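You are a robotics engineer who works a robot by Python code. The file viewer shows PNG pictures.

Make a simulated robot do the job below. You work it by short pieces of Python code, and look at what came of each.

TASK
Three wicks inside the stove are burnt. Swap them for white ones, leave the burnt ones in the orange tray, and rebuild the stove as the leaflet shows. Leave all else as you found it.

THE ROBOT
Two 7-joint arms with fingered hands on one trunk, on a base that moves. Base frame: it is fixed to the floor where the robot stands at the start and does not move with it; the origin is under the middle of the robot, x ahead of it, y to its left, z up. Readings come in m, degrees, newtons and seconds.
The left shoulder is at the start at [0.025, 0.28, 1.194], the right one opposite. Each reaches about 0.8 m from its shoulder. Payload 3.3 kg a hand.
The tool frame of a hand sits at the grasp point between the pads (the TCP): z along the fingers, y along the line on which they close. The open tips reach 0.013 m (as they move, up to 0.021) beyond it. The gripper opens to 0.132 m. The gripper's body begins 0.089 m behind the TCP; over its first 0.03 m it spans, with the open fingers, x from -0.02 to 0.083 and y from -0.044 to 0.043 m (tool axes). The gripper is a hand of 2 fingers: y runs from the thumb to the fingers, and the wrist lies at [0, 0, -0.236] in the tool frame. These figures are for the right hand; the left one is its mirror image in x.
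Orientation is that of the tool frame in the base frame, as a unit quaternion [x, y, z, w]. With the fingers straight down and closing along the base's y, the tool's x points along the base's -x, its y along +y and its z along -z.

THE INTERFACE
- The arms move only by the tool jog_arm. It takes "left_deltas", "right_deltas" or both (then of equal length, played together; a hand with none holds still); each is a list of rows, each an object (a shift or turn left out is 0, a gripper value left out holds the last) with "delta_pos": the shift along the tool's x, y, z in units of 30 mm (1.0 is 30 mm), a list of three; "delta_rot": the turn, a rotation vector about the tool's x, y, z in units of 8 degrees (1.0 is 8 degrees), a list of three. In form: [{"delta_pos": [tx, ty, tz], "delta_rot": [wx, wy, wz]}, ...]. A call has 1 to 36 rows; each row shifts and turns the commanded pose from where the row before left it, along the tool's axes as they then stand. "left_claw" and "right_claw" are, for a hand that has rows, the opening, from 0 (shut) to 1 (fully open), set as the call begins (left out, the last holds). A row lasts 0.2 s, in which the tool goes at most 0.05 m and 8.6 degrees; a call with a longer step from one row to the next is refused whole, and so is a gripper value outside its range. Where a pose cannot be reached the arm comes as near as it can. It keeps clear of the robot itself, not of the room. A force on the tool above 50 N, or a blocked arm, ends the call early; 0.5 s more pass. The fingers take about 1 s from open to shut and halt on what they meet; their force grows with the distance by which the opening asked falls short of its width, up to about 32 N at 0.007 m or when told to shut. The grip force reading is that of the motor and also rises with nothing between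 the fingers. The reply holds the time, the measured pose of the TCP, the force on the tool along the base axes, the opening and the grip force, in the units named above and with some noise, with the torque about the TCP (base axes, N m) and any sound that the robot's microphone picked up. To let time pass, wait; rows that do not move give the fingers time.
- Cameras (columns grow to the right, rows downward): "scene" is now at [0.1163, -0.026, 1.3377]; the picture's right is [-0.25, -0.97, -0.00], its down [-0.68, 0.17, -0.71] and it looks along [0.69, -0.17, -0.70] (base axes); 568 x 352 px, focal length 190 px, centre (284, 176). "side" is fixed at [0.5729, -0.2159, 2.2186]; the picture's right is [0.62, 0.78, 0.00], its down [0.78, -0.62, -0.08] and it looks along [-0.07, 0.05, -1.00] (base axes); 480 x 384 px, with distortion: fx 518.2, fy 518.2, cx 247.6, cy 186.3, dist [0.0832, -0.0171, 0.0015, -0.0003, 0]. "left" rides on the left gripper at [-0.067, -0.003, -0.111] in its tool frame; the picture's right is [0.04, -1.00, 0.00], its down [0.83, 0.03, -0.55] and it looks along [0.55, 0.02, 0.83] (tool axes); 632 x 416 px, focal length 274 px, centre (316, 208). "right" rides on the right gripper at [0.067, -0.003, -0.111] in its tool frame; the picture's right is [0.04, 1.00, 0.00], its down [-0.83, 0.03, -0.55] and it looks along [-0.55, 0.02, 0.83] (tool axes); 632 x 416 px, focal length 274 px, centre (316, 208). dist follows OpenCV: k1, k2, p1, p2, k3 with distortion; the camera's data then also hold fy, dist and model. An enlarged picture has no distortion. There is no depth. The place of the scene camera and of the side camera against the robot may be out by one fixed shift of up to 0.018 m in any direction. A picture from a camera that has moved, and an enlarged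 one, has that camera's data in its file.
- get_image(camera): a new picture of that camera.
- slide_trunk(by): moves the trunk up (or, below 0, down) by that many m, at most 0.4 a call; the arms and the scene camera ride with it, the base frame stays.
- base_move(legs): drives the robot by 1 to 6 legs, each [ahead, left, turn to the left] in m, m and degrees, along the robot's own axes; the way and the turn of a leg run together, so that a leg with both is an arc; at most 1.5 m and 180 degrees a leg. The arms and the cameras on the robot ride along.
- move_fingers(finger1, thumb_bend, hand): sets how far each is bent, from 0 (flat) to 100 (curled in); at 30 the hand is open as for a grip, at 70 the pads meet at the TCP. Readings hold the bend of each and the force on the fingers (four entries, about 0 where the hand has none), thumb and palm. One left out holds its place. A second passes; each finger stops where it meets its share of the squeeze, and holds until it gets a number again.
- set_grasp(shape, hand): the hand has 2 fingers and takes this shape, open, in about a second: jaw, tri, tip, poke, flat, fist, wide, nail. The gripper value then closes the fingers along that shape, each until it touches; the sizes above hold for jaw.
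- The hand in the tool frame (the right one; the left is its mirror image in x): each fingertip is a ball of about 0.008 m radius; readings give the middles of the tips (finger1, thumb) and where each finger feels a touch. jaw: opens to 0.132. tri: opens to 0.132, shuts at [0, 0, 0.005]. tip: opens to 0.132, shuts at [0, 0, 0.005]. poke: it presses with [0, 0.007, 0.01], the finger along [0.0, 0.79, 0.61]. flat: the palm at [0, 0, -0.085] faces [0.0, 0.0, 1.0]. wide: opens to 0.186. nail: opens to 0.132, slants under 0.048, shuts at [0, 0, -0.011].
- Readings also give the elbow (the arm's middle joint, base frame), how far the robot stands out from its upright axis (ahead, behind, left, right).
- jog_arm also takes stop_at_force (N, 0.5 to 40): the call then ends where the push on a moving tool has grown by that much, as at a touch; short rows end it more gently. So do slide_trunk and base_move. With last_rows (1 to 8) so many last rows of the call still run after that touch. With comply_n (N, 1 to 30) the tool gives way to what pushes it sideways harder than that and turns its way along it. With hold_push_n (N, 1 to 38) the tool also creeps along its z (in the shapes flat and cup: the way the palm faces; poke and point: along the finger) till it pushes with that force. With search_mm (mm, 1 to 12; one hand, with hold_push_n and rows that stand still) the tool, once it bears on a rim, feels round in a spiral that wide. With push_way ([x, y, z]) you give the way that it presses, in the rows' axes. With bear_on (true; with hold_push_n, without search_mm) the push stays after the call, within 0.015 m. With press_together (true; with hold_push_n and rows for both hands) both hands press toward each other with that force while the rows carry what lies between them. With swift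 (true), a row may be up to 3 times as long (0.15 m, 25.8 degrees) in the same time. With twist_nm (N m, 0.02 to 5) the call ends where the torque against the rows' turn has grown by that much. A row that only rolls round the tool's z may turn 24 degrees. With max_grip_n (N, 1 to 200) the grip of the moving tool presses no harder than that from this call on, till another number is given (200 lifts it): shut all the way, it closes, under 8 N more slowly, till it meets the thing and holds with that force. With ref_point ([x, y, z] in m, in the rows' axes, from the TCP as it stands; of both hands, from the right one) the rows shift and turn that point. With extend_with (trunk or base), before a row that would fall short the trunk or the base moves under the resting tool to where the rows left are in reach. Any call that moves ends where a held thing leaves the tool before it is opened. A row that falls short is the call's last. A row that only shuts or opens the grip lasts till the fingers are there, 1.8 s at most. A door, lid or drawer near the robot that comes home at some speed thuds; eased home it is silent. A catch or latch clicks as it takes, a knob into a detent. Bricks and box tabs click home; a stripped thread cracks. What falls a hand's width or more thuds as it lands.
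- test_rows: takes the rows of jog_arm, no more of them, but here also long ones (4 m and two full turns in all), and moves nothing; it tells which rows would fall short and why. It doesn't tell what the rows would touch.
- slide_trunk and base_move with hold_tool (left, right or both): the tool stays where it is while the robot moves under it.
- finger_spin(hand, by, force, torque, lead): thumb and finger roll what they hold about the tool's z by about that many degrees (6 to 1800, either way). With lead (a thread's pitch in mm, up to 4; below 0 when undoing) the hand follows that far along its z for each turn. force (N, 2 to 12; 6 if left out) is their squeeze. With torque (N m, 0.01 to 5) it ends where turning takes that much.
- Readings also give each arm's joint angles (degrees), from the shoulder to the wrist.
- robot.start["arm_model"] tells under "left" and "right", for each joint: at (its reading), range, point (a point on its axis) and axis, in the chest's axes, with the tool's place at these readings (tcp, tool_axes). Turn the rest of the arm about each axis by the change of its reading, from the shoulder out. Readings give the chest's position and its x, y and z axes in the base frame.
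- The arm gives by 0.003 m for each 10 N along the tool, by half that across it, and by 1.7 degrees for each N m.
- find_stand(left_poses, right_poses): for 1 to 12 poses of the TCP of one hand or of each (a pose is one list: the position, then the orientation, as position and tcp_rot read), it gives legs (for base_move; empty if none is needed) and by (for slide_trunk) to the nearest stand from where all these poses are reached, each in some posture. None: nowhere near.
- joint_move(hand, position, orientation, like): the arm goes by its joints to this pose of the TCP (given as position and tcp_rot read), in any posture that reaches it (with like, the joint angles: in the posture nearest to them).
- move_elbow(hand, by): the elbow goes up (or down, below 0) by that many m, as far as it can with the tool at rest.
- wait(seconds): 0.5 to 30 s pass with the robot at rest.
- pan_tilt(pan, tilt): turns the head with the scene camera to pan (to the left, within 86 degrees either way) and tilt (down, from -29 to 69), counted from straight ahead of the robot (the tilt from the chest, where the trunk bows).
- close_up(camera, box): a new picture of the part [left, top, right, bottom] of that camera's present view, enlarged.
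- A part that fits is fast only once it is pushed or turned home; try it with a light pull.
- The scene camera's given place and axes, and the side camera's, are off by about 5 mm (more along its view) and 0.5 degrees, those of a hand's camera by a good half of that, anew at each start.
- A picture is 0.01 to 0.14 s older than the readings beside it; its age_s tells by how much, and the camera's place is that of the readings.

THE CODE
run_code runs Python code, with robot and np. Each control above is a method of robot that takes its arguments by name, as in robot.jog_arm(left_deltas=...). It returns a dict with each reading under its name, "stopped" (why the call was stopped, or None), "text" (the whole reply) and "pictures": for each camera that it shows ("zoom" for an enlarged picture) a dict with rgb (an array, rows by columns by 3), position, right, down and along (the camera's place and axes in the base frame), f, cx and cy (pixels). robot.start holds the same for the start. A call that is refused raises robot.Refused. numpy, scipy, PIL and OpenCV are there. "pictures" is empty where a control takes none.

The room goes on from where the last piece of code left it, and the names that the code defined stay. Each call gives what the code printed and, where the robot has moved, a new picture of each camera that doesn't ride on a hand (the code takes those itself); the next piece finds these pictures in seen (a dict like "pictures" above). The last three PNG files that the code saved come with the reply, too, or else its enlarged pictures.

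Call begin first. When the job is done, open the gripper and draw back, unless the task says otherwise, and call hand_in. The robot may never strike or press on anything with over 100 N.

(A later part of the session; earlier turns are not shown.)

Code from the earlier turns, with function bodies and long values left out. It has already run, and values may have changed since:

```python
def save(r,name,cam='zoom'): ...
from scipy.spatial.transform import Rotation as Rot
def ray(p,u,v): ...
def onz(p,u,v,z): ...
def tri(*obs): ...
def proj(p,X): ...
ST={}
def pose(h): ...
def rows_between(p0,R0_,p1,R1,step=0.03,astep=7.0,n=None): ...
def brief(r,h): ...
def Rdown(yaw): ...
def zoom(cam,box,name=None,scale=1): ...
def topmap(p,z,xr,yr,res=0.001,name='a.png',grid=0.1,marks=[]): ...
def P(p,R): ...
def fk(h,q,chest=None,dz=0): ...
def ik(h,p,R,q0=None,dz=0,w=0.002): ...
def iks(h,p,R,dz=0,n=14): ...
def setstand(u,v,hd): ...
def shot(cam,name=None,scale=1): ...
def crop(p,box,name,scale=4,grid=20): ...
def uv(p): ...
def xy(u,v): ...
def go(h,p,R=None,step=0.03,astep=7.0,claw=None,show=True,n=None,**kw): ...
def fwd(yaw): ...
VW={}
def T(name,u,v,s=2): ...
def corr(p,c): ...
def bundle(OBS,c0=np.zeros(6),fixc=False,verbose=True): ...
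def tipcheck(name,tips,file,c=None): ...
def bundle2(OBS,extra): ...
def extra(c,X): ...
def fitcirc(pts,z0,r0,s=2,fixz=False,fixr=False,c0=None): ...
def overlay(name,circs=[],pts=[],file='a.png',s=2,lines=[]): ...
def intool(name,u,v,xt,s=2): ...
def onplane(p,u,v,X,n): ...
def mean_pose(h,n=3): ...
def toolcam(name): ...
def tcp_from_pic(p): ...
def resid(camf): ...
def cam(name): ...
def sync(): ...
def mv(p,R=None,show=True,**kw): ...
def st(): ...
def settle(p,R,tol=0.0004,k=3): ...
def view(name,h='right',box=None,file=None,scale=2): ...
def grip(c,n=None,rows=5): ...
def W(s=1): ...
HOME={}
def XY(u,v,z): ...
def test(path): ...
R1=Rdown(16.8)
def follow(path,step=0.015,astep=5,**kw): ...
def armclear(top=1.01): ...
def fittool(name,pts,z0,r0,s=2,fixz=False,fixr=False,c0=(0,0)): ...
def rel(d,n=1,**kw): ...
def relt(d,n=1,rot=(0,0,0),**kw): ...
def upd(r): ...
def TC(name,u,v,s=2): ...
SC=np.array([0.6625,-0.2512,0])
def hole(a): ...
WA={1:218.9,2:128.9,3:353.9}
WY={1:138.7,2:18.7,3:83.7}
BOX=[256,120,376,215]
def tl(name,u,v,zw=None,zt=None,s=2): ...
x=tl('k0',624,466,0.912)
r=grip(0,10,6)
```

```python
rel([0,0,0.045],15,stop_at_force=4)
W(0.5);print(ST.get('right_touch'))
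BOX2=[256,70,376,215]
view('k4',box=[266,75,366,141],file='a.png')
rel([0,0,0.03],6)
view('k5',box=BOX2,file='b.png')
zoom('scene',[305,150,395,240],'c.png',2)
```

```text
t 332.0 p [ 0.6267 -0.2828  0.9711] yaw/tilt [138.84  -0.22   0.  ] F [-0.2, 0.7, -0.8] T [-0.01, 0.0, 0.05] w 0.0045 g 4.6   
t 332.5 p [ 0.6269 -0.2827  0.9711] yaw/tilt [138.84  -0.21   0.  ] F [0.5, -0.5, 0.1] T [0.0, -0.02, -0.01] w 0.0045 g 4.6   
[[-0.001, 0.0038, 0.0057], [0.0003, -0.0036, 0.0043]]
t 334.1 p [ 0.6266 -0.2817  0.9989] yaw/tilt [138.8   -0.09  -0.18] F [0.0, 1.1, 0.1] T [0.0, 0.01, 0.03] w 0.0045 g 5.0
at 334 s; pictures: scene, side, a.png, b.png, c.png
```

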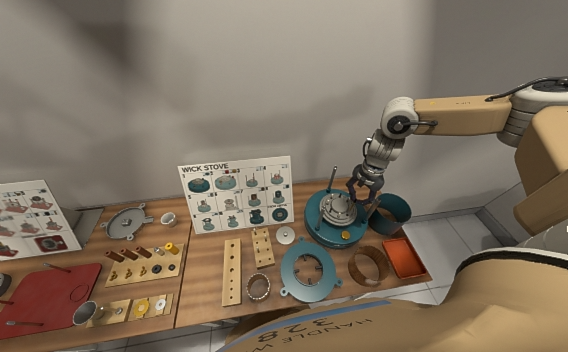

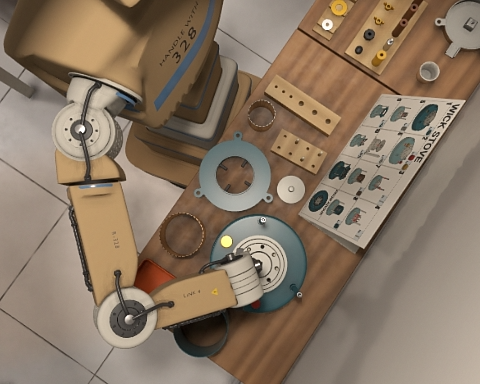

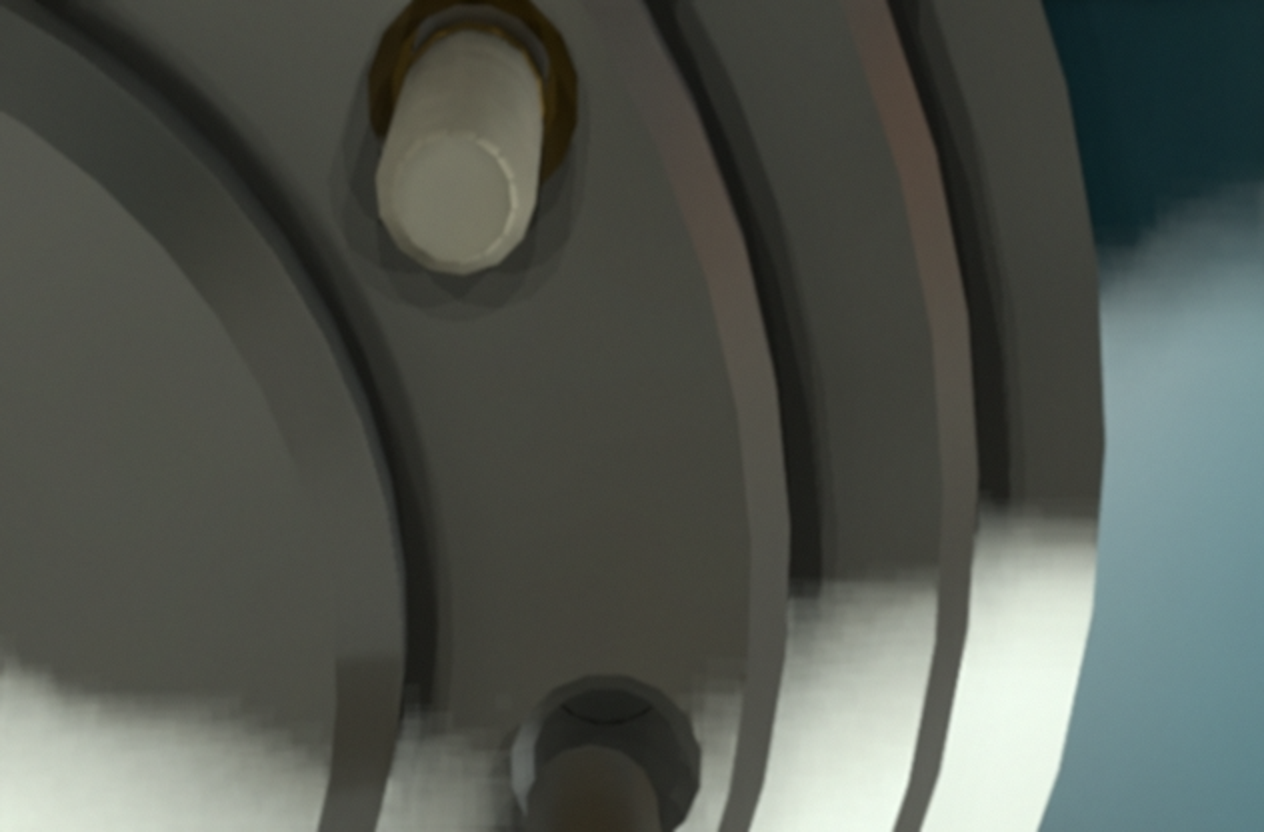

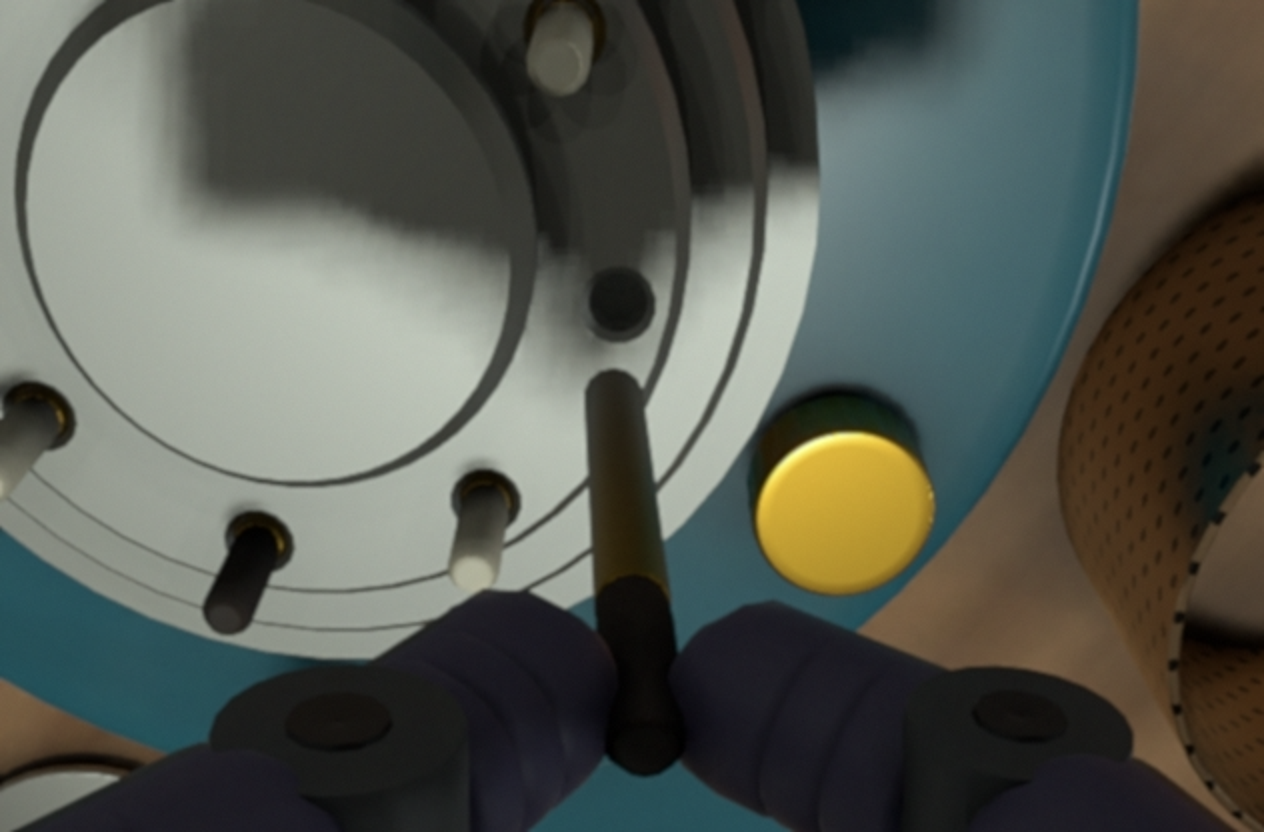

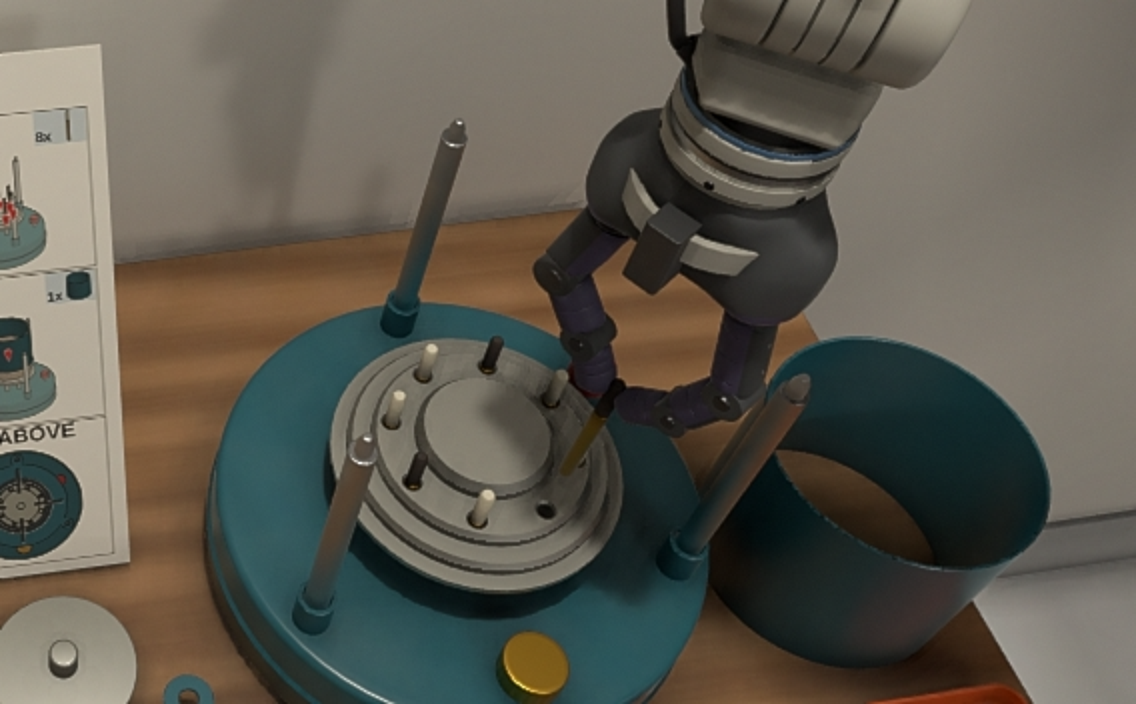

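```python
print('bottom',intool('k5',612,392,0.0),'top',intool('k5',645,752,0.0))
p=cam('cas_p2');print([uv(onz(p,u/2,v/2,0.778)) for u,v in [(880,90),(1200,105),(1075,350),(850,345)]])
path=[(XY(0.43,-0.47,1.0),Rdown(70)),(XY(0.40,-0.63,0.96),R1),(XY(0.40,-0.655,0.87),R1)]
test(path)
ok=follow(path,step=0.025,astep=7)
W(0.5);print(ST.get('right_touch'))
view('tr0',file='a.png')
```

```text
bottom [ 0.     -0.0013  0.0771] top [ 0.      0.0018 -0.0032]
[array([ 0.432, -0.703]), array([ 0.304, -0.704]), array([ 0.3  , -0.596]), array([ 0.415, -0.593])]
19 every row is in reach
right fingertips at the last pose, as now bent (base frame): [[0.568, -0.503, 0.865], [0.574, -0.522, 0.866]]
t 336.4 p [ 0.5468 -0.3269  1.0024] yaw/tilt [69.84 -0.02  0.44] F [0.8, -0.1, -0.4] T [0.0, 0.04, 0.01] w 0.0044 g 4.7   
t 338.5 p [ 0.5654 -0.4902  0.9604] yaw/tilt [16.84 -0.39 -0.13] F [0.3, 0.3, -0.1] T [0.04, 0.02, 0.0] w 0.0044 g 5.1   
t 339.7 p [ 0.5711 -0.5112  0.867 ] yaw/tilt [16.88  0.18 -0.12] F [0.1, 0.0, -0.3] T [-0.01, 0.02, -0.01] w 0.0041 g 9.5   
t 340.2 p [ 0.5713 -0.5111  0.8673] yaw/tilt [16.88  0.1  -0.19] F [1.1, 0.2, 0.2] T [-0.03, 0.02, 0.0] w 0.0043 g 9.7   
[[-0.0013, 0.0041, 0.0041], [0.0005, -0.0024, 0.0045]]
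at 340 s; pictures: scene, side, a.png
```

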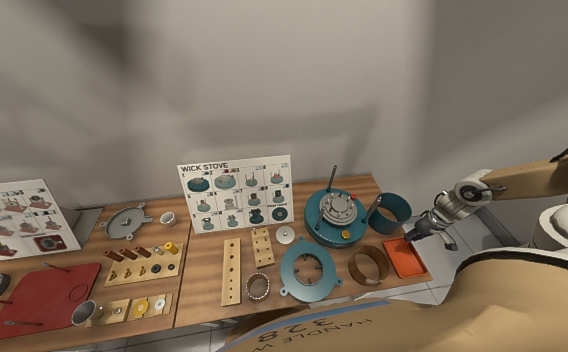

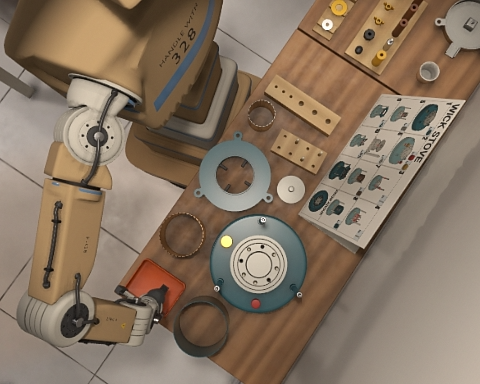

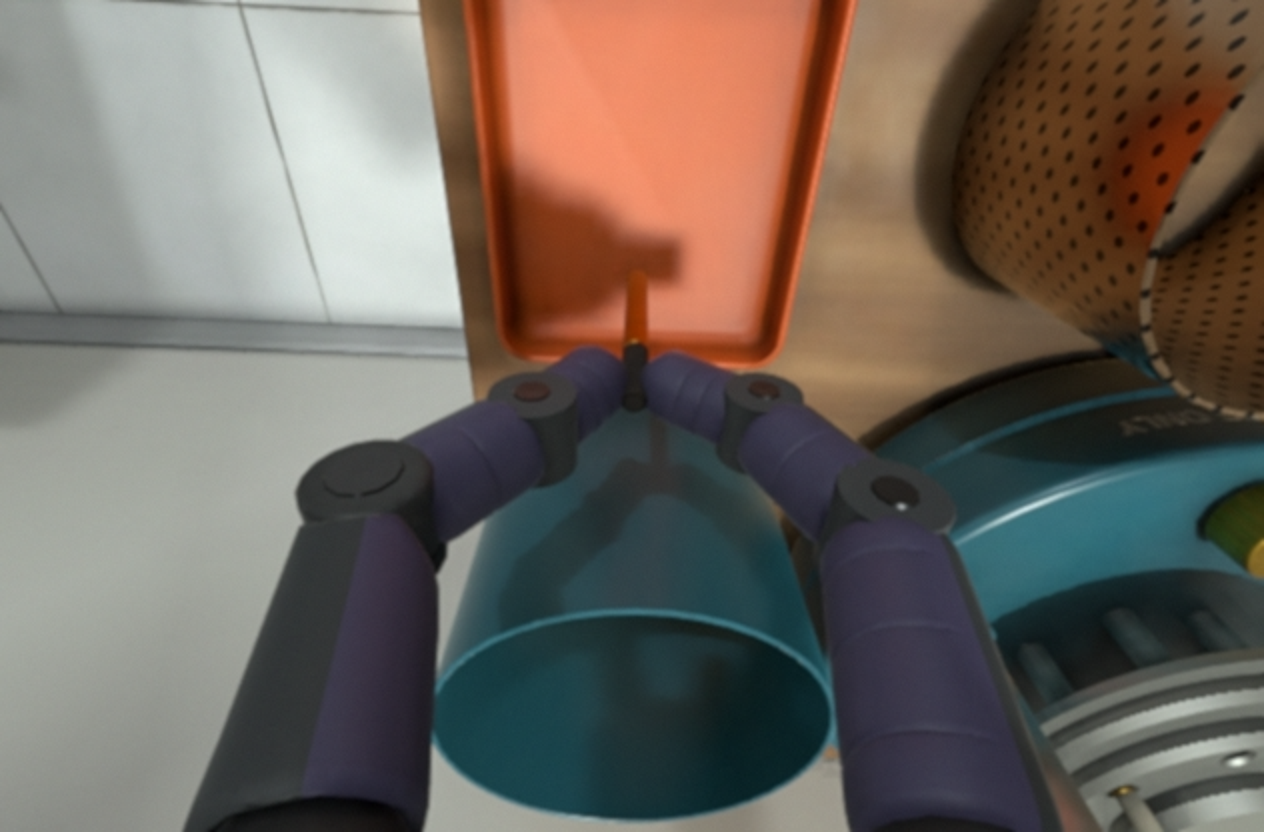

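```python
RT=Rdown(16.8)*Rot.from_euler('y',-35,degrees=True)
def laypose(theta,v,R=RT,L=0.072,fu=0.408,fz=0.7675):
    g=XY(fu-L*np.sin(np.radians(theta)),v,fz+L*np.cos(np.radians(theta)))
    return g-R.apply([0,0,0.005]),R
vv=-0.672
path=[(laypose(35,vv)[0]+[0,0,0.025],RT)]+[laypose(a,vv) for a in (35,50,65,78)]
test(path)
```

```text
9 every row is in reach
right fingertips at the last pose, as now bent (base frame): [[0.513, -0.538, 0.784], [0.518, -0.556, 0.784]]
at 340 s; pictures: scene, side
```

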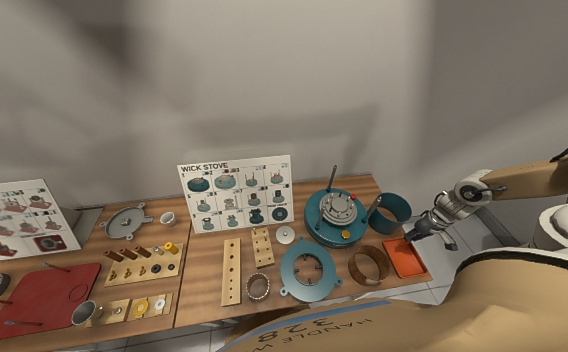

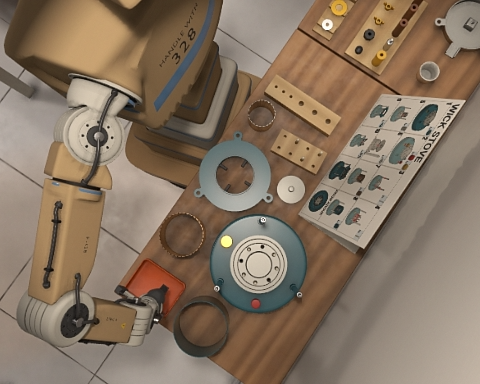

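```python
mv(*path[0],step=0.012,astep=5)
view('x1',file='b.png')
for p_,R_ in path[1:]:
    r=mv(p_,R_,step=0.004,stop_at_force=4)
    if r['stopped']: break
print(ST.get('right_touch'))
view('x1',file='a.png')
```

```text
t 342.2 p [ 0.5409 -0.5392  0.8557] yaw/tilt [ 16.36 -34.88   0.38] F [0.0, -0.5, 0.4] T [-0.01, 0.0, -0.01] w 0.0043 g 10.2   
t 343.9 p [ 0.5411 -0.5391  0.8319] yaw/tilt [ 17.3  -34.8   -0.25] F [-0.4, -0.3, -0.4] T [0.01, 0.0, -0.01] w 0.0043 g 9.9   
t 345.3 p [ 0.5283 -0.5432  0.8179] yaw/tilt [ 16.72 -35.27   0.06] F [0.8, -0.3, 0.7] T [-0.03, -0.02, -0.03] w 0.0039 g 4.5   
t 346.8 p [ 0.5182 -0.5456  0.8016] yaw/tilt [ 16.78 -35.06  -0.15] F [0.9, 0.4, 0.0] T [0.04, -0.03, -0.04] w 0.0034 g 4.7   
t 347.9 p [ 0.5139 -0.548   0.7859] yaw/tilt [ 16.57 -34.6    0.19] F [0.2, -0.1, -0.5] T [0.02, 0.0, -0.01] w 0.0032 g 4.4   
[[-0.0006, 0.0039, 0.0037], [-0.0012, -0.0035, 0.0028]]
at 348 s; pictures: scene, side, b.png, a.png
```

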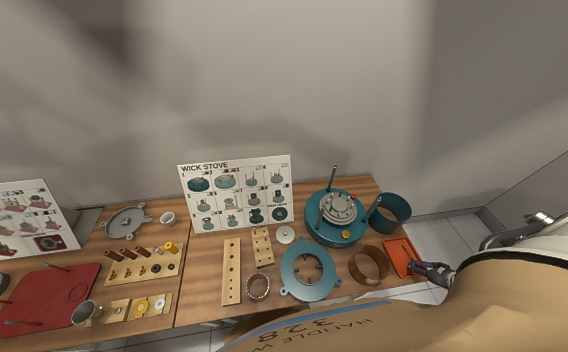

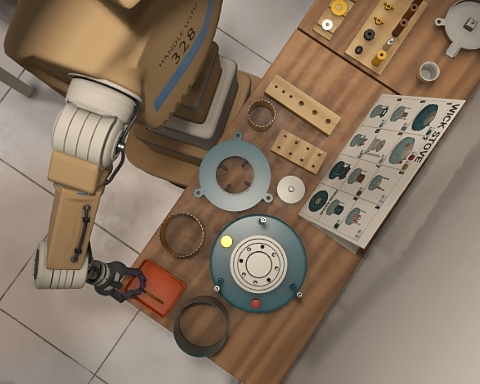

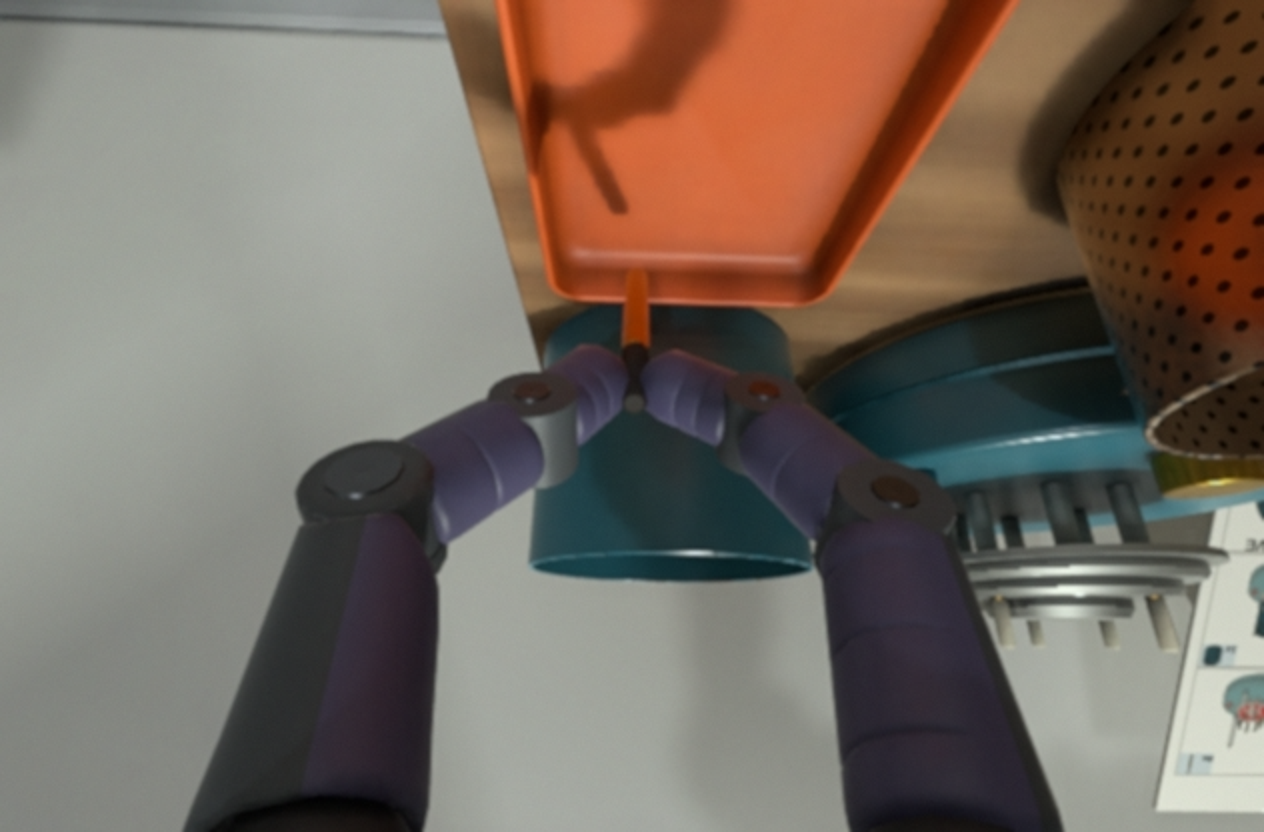

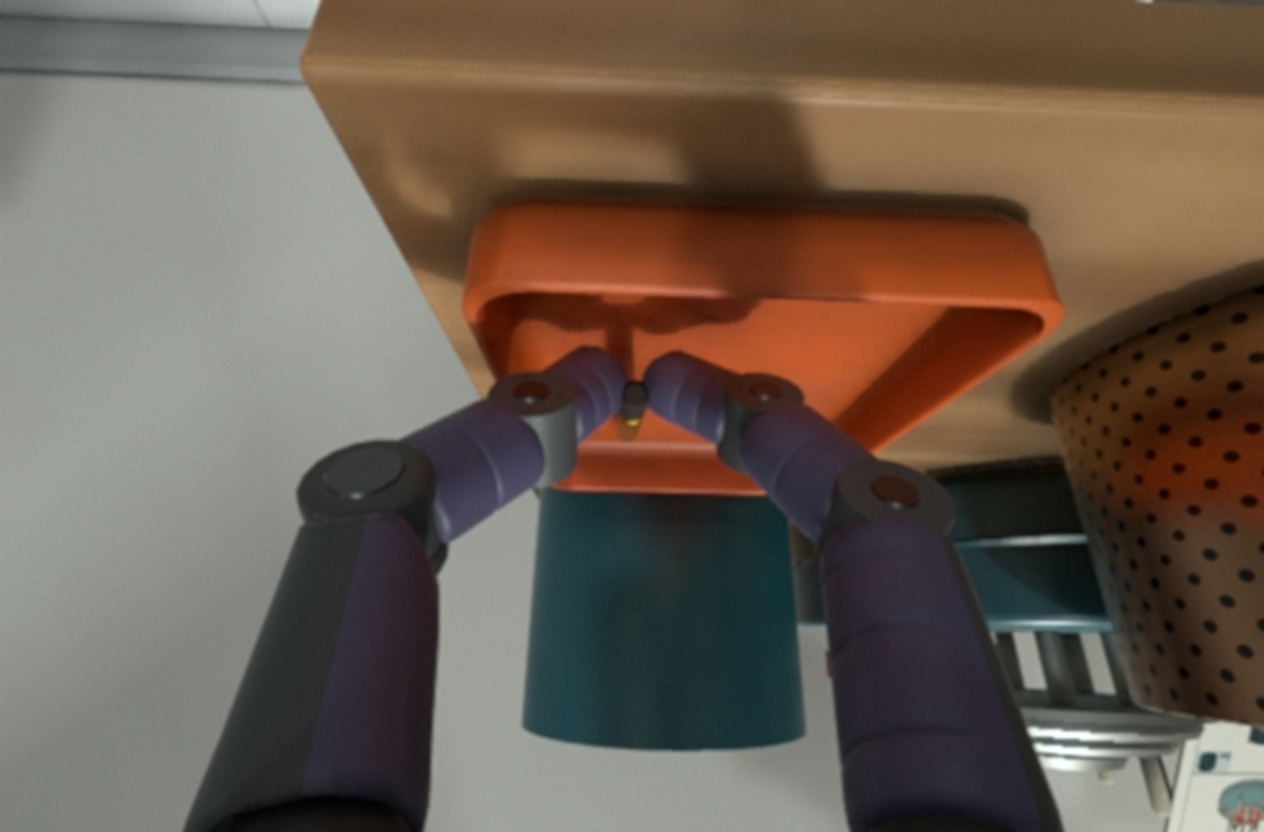

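```python
grip(0.13,None,4)
t,R=sync()
mv(t+[0,0,0.06],RT,step=0.012)
view('x1',file='b.png')
BACK=[(XY(0.40,-0.655,0.90),R1),(XY(0.41,-0.6,0.97),R1),(XY(0.43,-0.45,1.0),R1)]
follow(BACK,step=0.03,astep=7)
zoom('side',[115,250,195,326],'c.png',2)
mv(hole(WA[2])+[0,0,1.0],Rdown(WY[2]),claw=0.17)
mv(hole(WA[2])+[0,0,0.935],Rdown(WY[2]),step=0.008,stop_at_force=4)
W(1);print(ST['right_fingertips'],ST['right_joint angles'])
view('k0',box=BOX,file='a.png')
```

```text
t 349.5 p [ 0.5139 -0.5483  0.7861] yaw/tilt [ 16.57 -34.56   0.11] F [-0.6, -1.6, -0.5] T [-0.03, 0.02, -0.03] w 0.0174 g 0.0   
[[-0.0004, 0.0162, 0.0048], [0.0002, -0.0168, 0.0044]] [0.1, 0.0, 0.0, 0.0, 0.0, 0.0]
t 351.0 p [ 0.5135 -0.5492  0.8465] yaw/tilt [ 16.79 -35.1   -0.15] F [0.8, 0.1, 0.1] T [0.02, -0.02, 0.02] w 0.0174 g 0.0   
t 352.8 p [ 0.5718 -0.5126  0.8993] yaw/tilt [16.97 -0.15  0.21] F [-0.3, 1.1, 0.0] T [-0.01, 0.02, -0.01] w 0.0174 g 0.1   
t 354.1 p [ 0.5654 -0.4538  0.9712] yaw/tilt [17.01 -0.17  0.13] F [-0.4, -0.4, 1.2] T [-0.03, -0.01, -0.01] w 0.0174 g 0.1   
t 355.8 p [ 0.5412 -0.3099  1.0001] yaw/tilt [17.03 -0.03  0.08] F [0.4, 0.4, -0.8] T [-0.01, 0.03, 0.0] w 0.0174 g 0.0   
t 357.4 p [ 0.6345 -0.2145  0.9983] yaw/tilt [18.33  0.29 -0.41] F [-0.4, -0.1, 0.0] T [-0.01, -0.03, 0.0] w 0.023 g 0.1   
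t 360.3 p [ 0.633  -0.2145  0.935 ] yaw/tilt [18.87 -0.11 -0.02] F [-0.5, -0.2, -0.1] T [-0.02, -0.01, -0.01] w 0.023 g 0.2   
t 361.3 p [ 0.6331 -0.2145  0.9354] yaw/tilt [18.84 -0.18  0.02] F [0.7, -0.1, -0.7] T [0.0, 0.01, 0.03] w 0.023 g 0.1   
[[-0.0002, 0.0191, 0.0041], [-0.0005, -0.0198, 0.005]] [75.6, 49.2, -105.4, 90.1, -63.4, -9.7, 53.7]
at 361 s; pictures: scene, side, b.png, c.png, a.png
```

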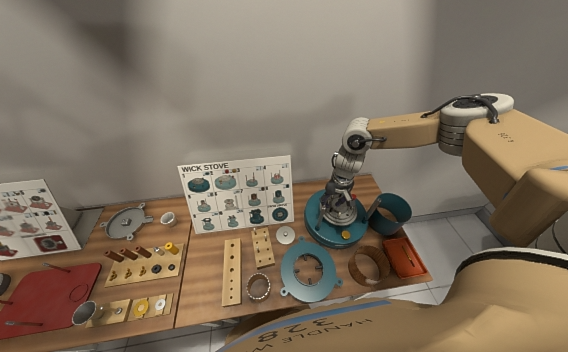

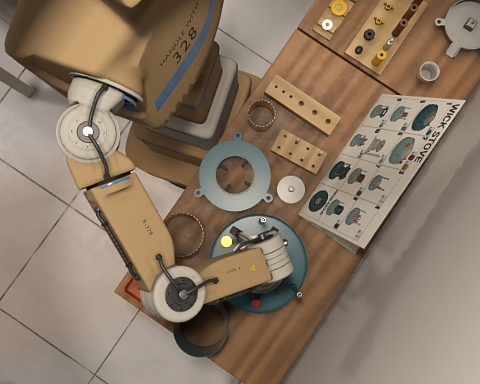

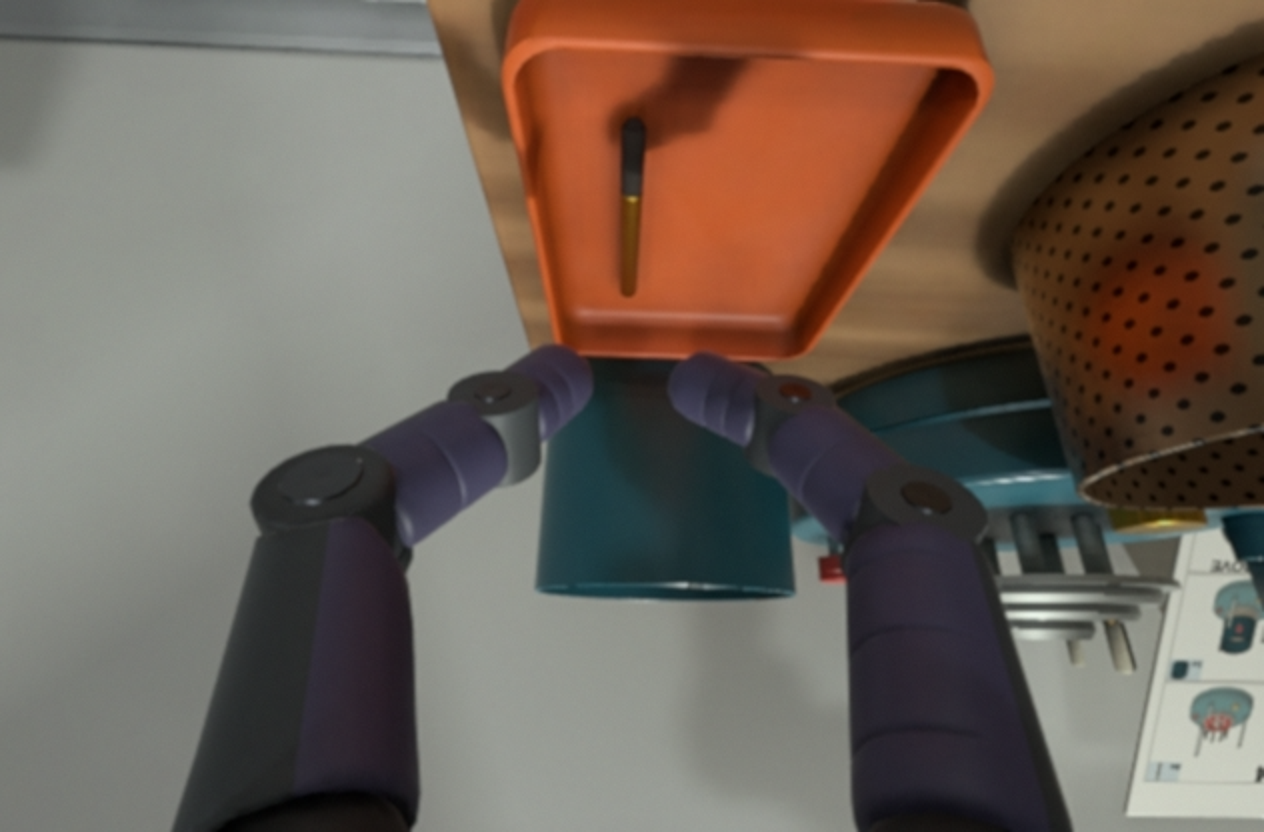

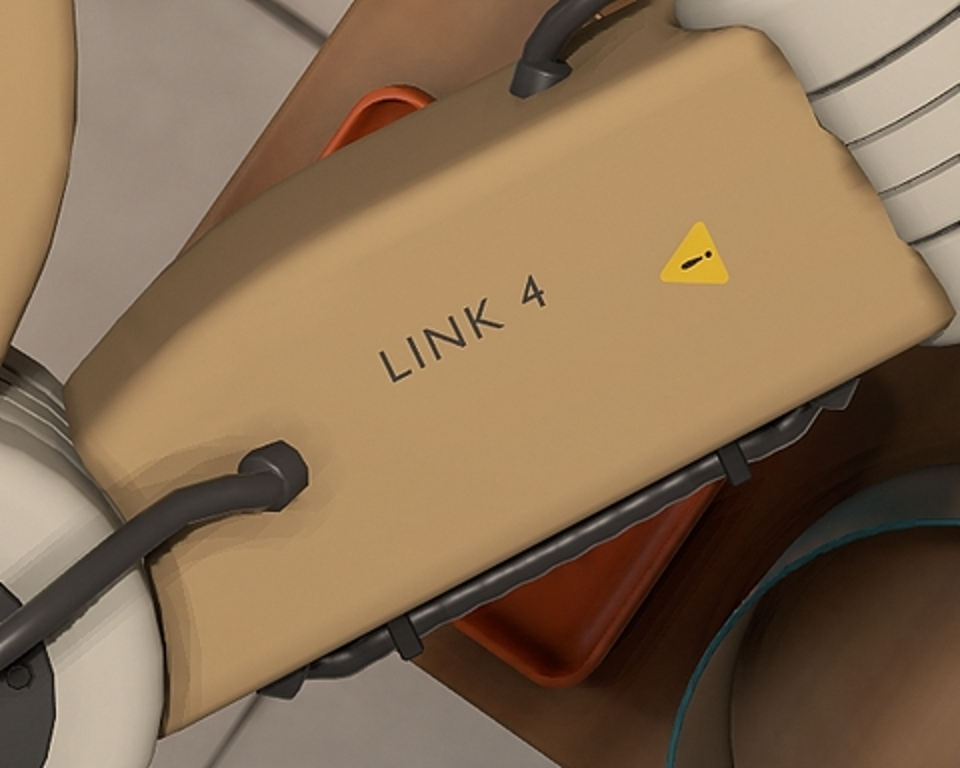

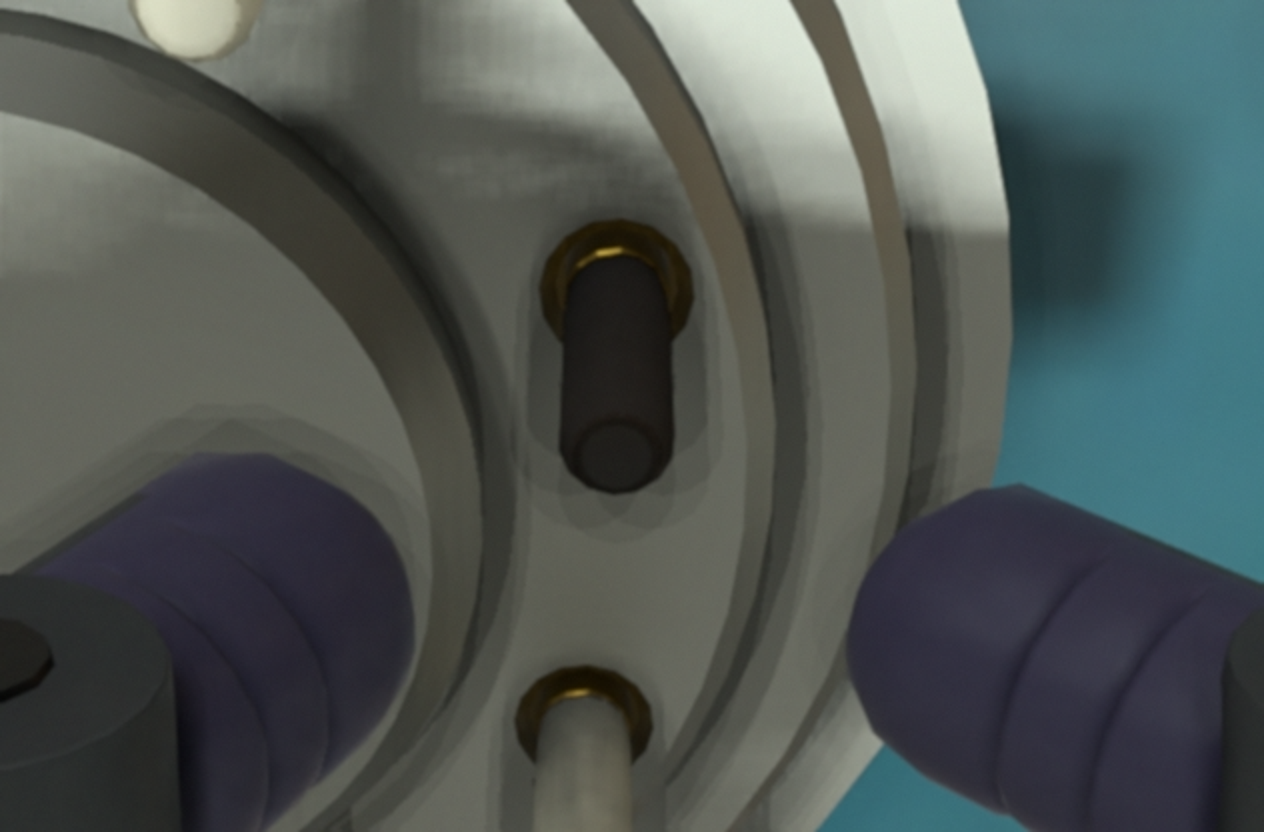

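```python
x=tl('k0',616,455,0.912);print(x,tl('k0',617,290,0.887))
relt([x[0],x[1]-0.0008,0],1)
relt([0,0,x[2]+0.002],8,stop_at_force=2.5)
W(0.5)
view('k1',box=BOX,file='a.png')
```

```text
[ 0.001  -0.0001  0.0234] [ 0.0011 -0.0001  0.0484]
t 361.7 p [ 0.6348 -0.217   0.936 ] yaw/tilt [18.93 -0.2   0.03] F [0.4, 0.4, -0.2] T [0.0, 0.01, -0.04] w 0.023 g 0.2   
t 364.2 p [ 0.6327 -0.2178  0.9092] yaw/tilt [18.77 -0.1   0.01] F [0.5, -0.2, -0.3] T [-0.01, 0.03, -0.01] w 0.023 g 0.1 STOP stopped in row 8 (right hand): the force on the tool changed by as much as was asked; the commanded pose now lies on the row's line, as far along as the tool got  
t 364.7 p [ 0.6327 -0.2179  0.9092] yaw/tilt [18.76 -0.1   0.01] F [-0.4, 0.5, -0.6] T [-0.01, 0.03, -0.03] w 0.023 g 0.1
at 365 s; pictures: scene, side, a.png
```

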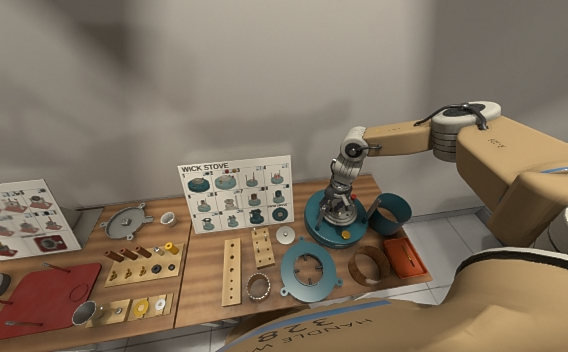

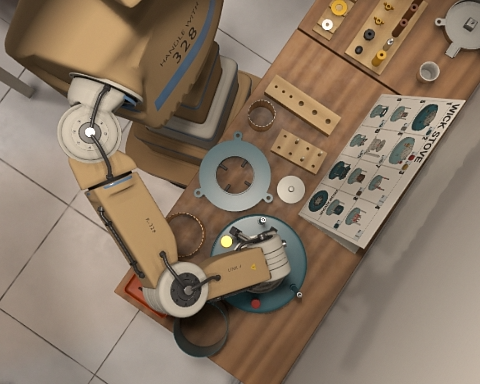

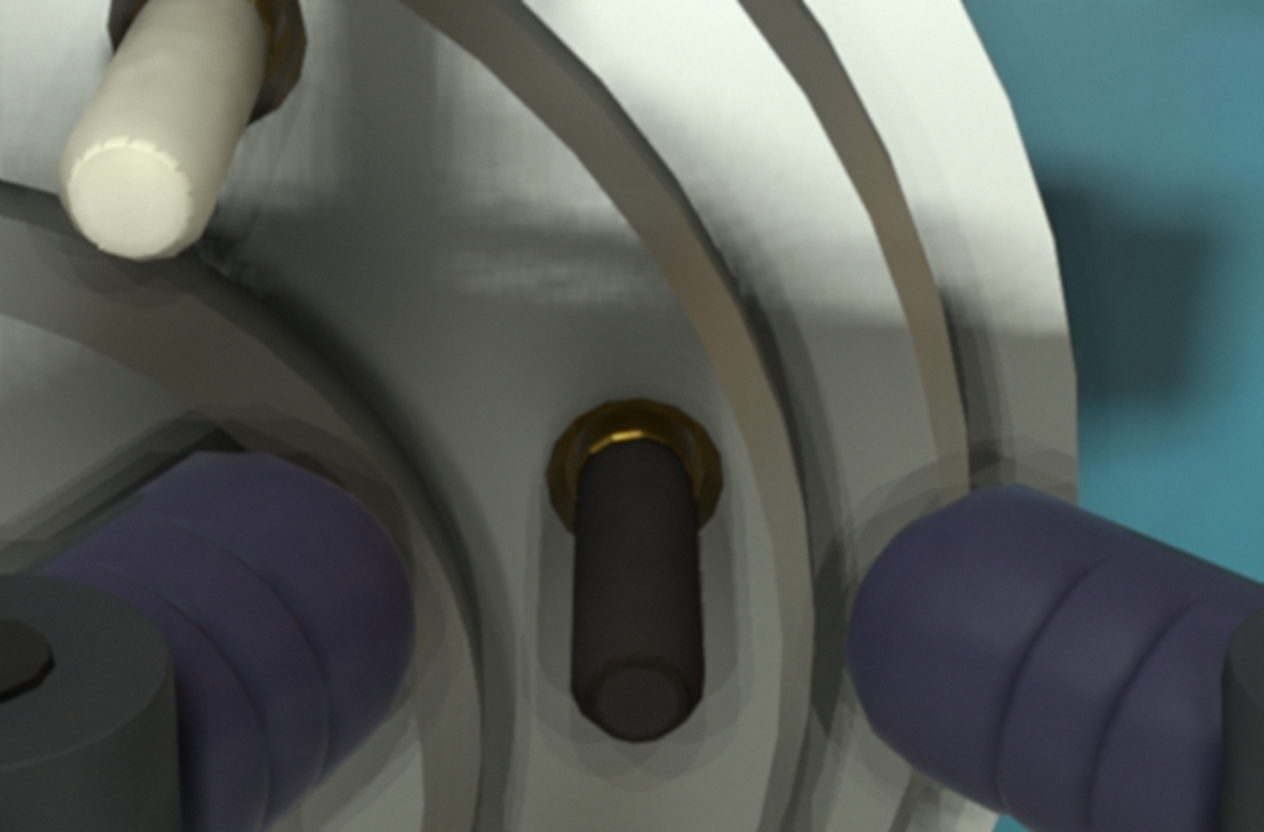

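```python
r=grip(0,10,6);print(r.get('right_touch'))
HOME['w2']=sync()
view('k2',box=BOX)
r=rel([0,0,0.06],20,stop_at_force=5)
if not r['stopped']: rel([0,0,0.03],5)
W(0.5);print(ST.get('right_touch'))
view('k5',box=BOX2,file='a.png')
```

```text
t 367.1 p [ 0.6327 -0.2179  0.9092] yaw/tilt [18.76 -0.1   0.01] F [0.3, -0.2, -0.1] T [0.02, -0.02, 0.01] w 0.0038 g 4.5   
[[0.0005, 0.0112, 0.0058], [0.0003, -0.009, 0.0053]] [3.7, 0.0, 0.0, 0.0, 3.8, 0.0]
[[-0.0007, 0.0046, 0.0049], [-0.0009, -0.002, 0.0048]]
t 372.0 p [ 0.6333 -0.2171  0.9696] yaw/tilt [18.89 -0.14 -0.  ] F [-0.6, -0.7, 0.4] T [-0.04, -0.01, 0.01] w 0.0038 g 4.7   
t 373.4 p [ 0.6331 -0.2184  0.9984] yaw/tilt [18.82 -0.19 -0.01] F [0.7, 0.3, 0.1] T [-0.02, 0.04, -0.03] w 0.0038 g 5.0   
t 373.9 p [ 0.6331 -0.2184  0.9982] yaw/tilt [18.82 -0.14 -0.03] F [0.1, 0.4, 0.2] T [-0.01, -0.01, -0.03] w 0.0038 g 4.3   
[[-0.0012, 0.0046, 0.005], [-0.0013, -0.002, 0.0049]]
at 374 s; pictures: scene, side, a.png
```

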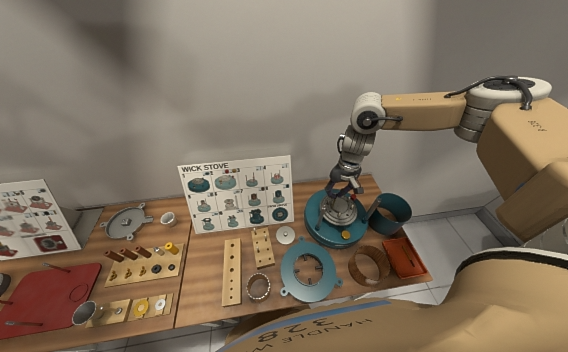

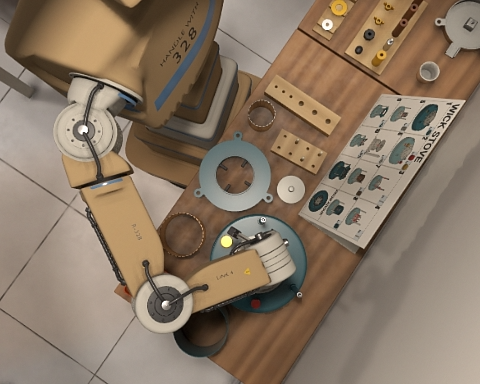

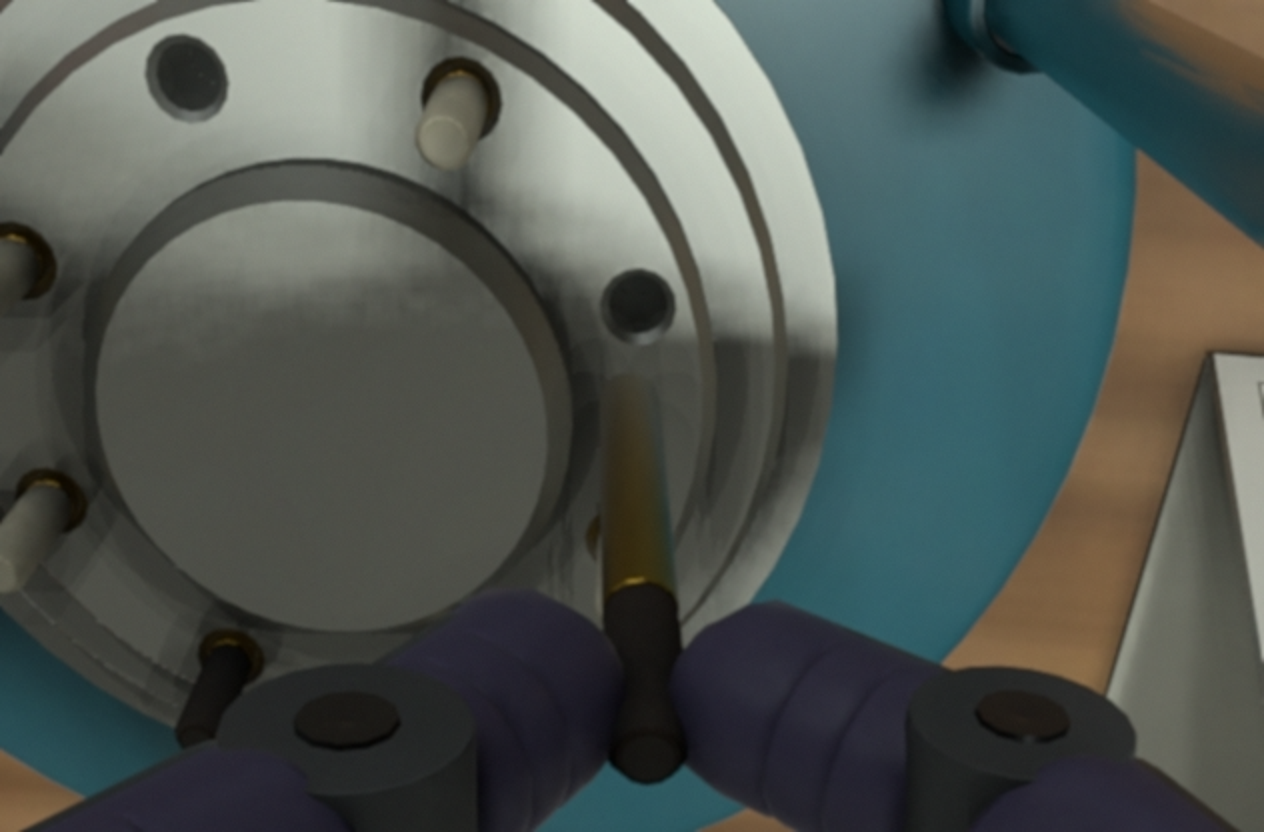

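```python
def to_tray(vv):
    t,R=sync()
    ok=follow([([t[0],t[1],1.01],R),(XY(0.43,-0.45,1.005),R1),(XY(0.40,-0.63,0.96),R1),(XY(0.39,vv,0.88),R1)],step=0.025,astep=7)
    print(ST.get('right_touch'))
    if not ok or 'right_touch' not in ST: return False
    mv(laypose(35,vv)[0]+[0,0,0.025],RT,step=0.012,astep=5)
    for a in (35,50,65,78):
        r=mv(*laypose(a,vv),step=0.004,stop_at_force=4)
        if r['stopped']: return False
    return 'right_touch' in ST
def leave_tray():
    grip(0.13,None,4)
    t,R=sync()
    mv(t+[0,0,0.06],RT,step=0.012)
    view('x1',file='b.png')
    follow(BACK,step=0.03,astep=7)
ok=to_tray(-0.648);print(ok)
if ok:
    leave_tray()
    mv(hole(WA[3])+[0,0,1.0],Rdown(WY[3]),claw=0.17)
    mv(hole(WA[3])+[0,0,0.935],Rdown(WY[3]),step=0.008,stop_at_force=4)
    W(1);print(ST['right_fingertips'],ST['right_joint angles'])
    view('k0',box=BOX,file='a.png')
else: view('x1',file='a.png')
```

```text
t 374.4 p [ 0.6335 -0.2172  1.0112] yaw/tilt [18.82 -0.22 -0.01] F [-0.1, -0.2, -0.1] T [0.01, 0.0, 0.03] w 0.0038 g 4.1   
t 376.2 p [ 0.5404 -0.3077  1.0041] yaw/tilt [16.79  0.43  0.25] F [0.7, 0.7, 0.1] T [0.0, 0.02, -0.01] w 0.0038 g 4.7   
t 378.3 p [ 0.564 -0.488  0.961] yaw/tilt [16.8  -0.09 -0.09] F [0.0, -0.4, -0.3] T [-0.01, -0.02, 0.02] w 0.0031 g 4.9   
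t 380.3 p [ 0.5613 -0.5098  0.8813] yaw/tilt [16.74 -0.19 -0.22] F [0.5, -0.2, -0.2] T [-0.01, 0.04, -0.01] w 0.0043 g 4.6   
[[-0.0016, 0.004, 0.0052], [-0.0016, -0.0021, 0.0055]]
t 382.4 p [ 0.534  -0.5159  0.8551] yaw/tilt [ 16.6  -35.06   0.23] F [-0.3, 0.6, -0.1] T [0.01, 0.02, -0.01] w 0.0031 g 4.8   
t 384.2 p [ 0.5343 -0.5162  0.8304] yaw/tilt [ 16.73 -35.1    0.23] F [0.3, 0.7, 0.1] T [-0.03, 0.01, 0.0] w 0.0032 g 5.3   
t 385.7 p [ 0.5222 -0.5198  0.817 ] yaw/tilt [ 17.03 -34.93  -0.37] F [-0.5, -1.0, -0.7] T [0.0, -0.02, -0.01] w 0.0016 g 0.1   
t 387.2 p [ 0.5108 -0.5222  0.8038] yaw/tilt [ 16.93 -34.91  -0.17] F [-0.1, 0.7, 1.1] T [0.0, 0.03, -0.02] w 0.0 g 10.2   
t 388.5 p [ 0.5075 -0.5244  0.7875] yaw/tilt [ 16.51 -35.08   0.47] F [0.1, 1.0, -0.2] T [-0.03, 0.02, -0.02] w 0.0 g 10.2   
False
at 389 s; pictures: scene, side, a.png
```

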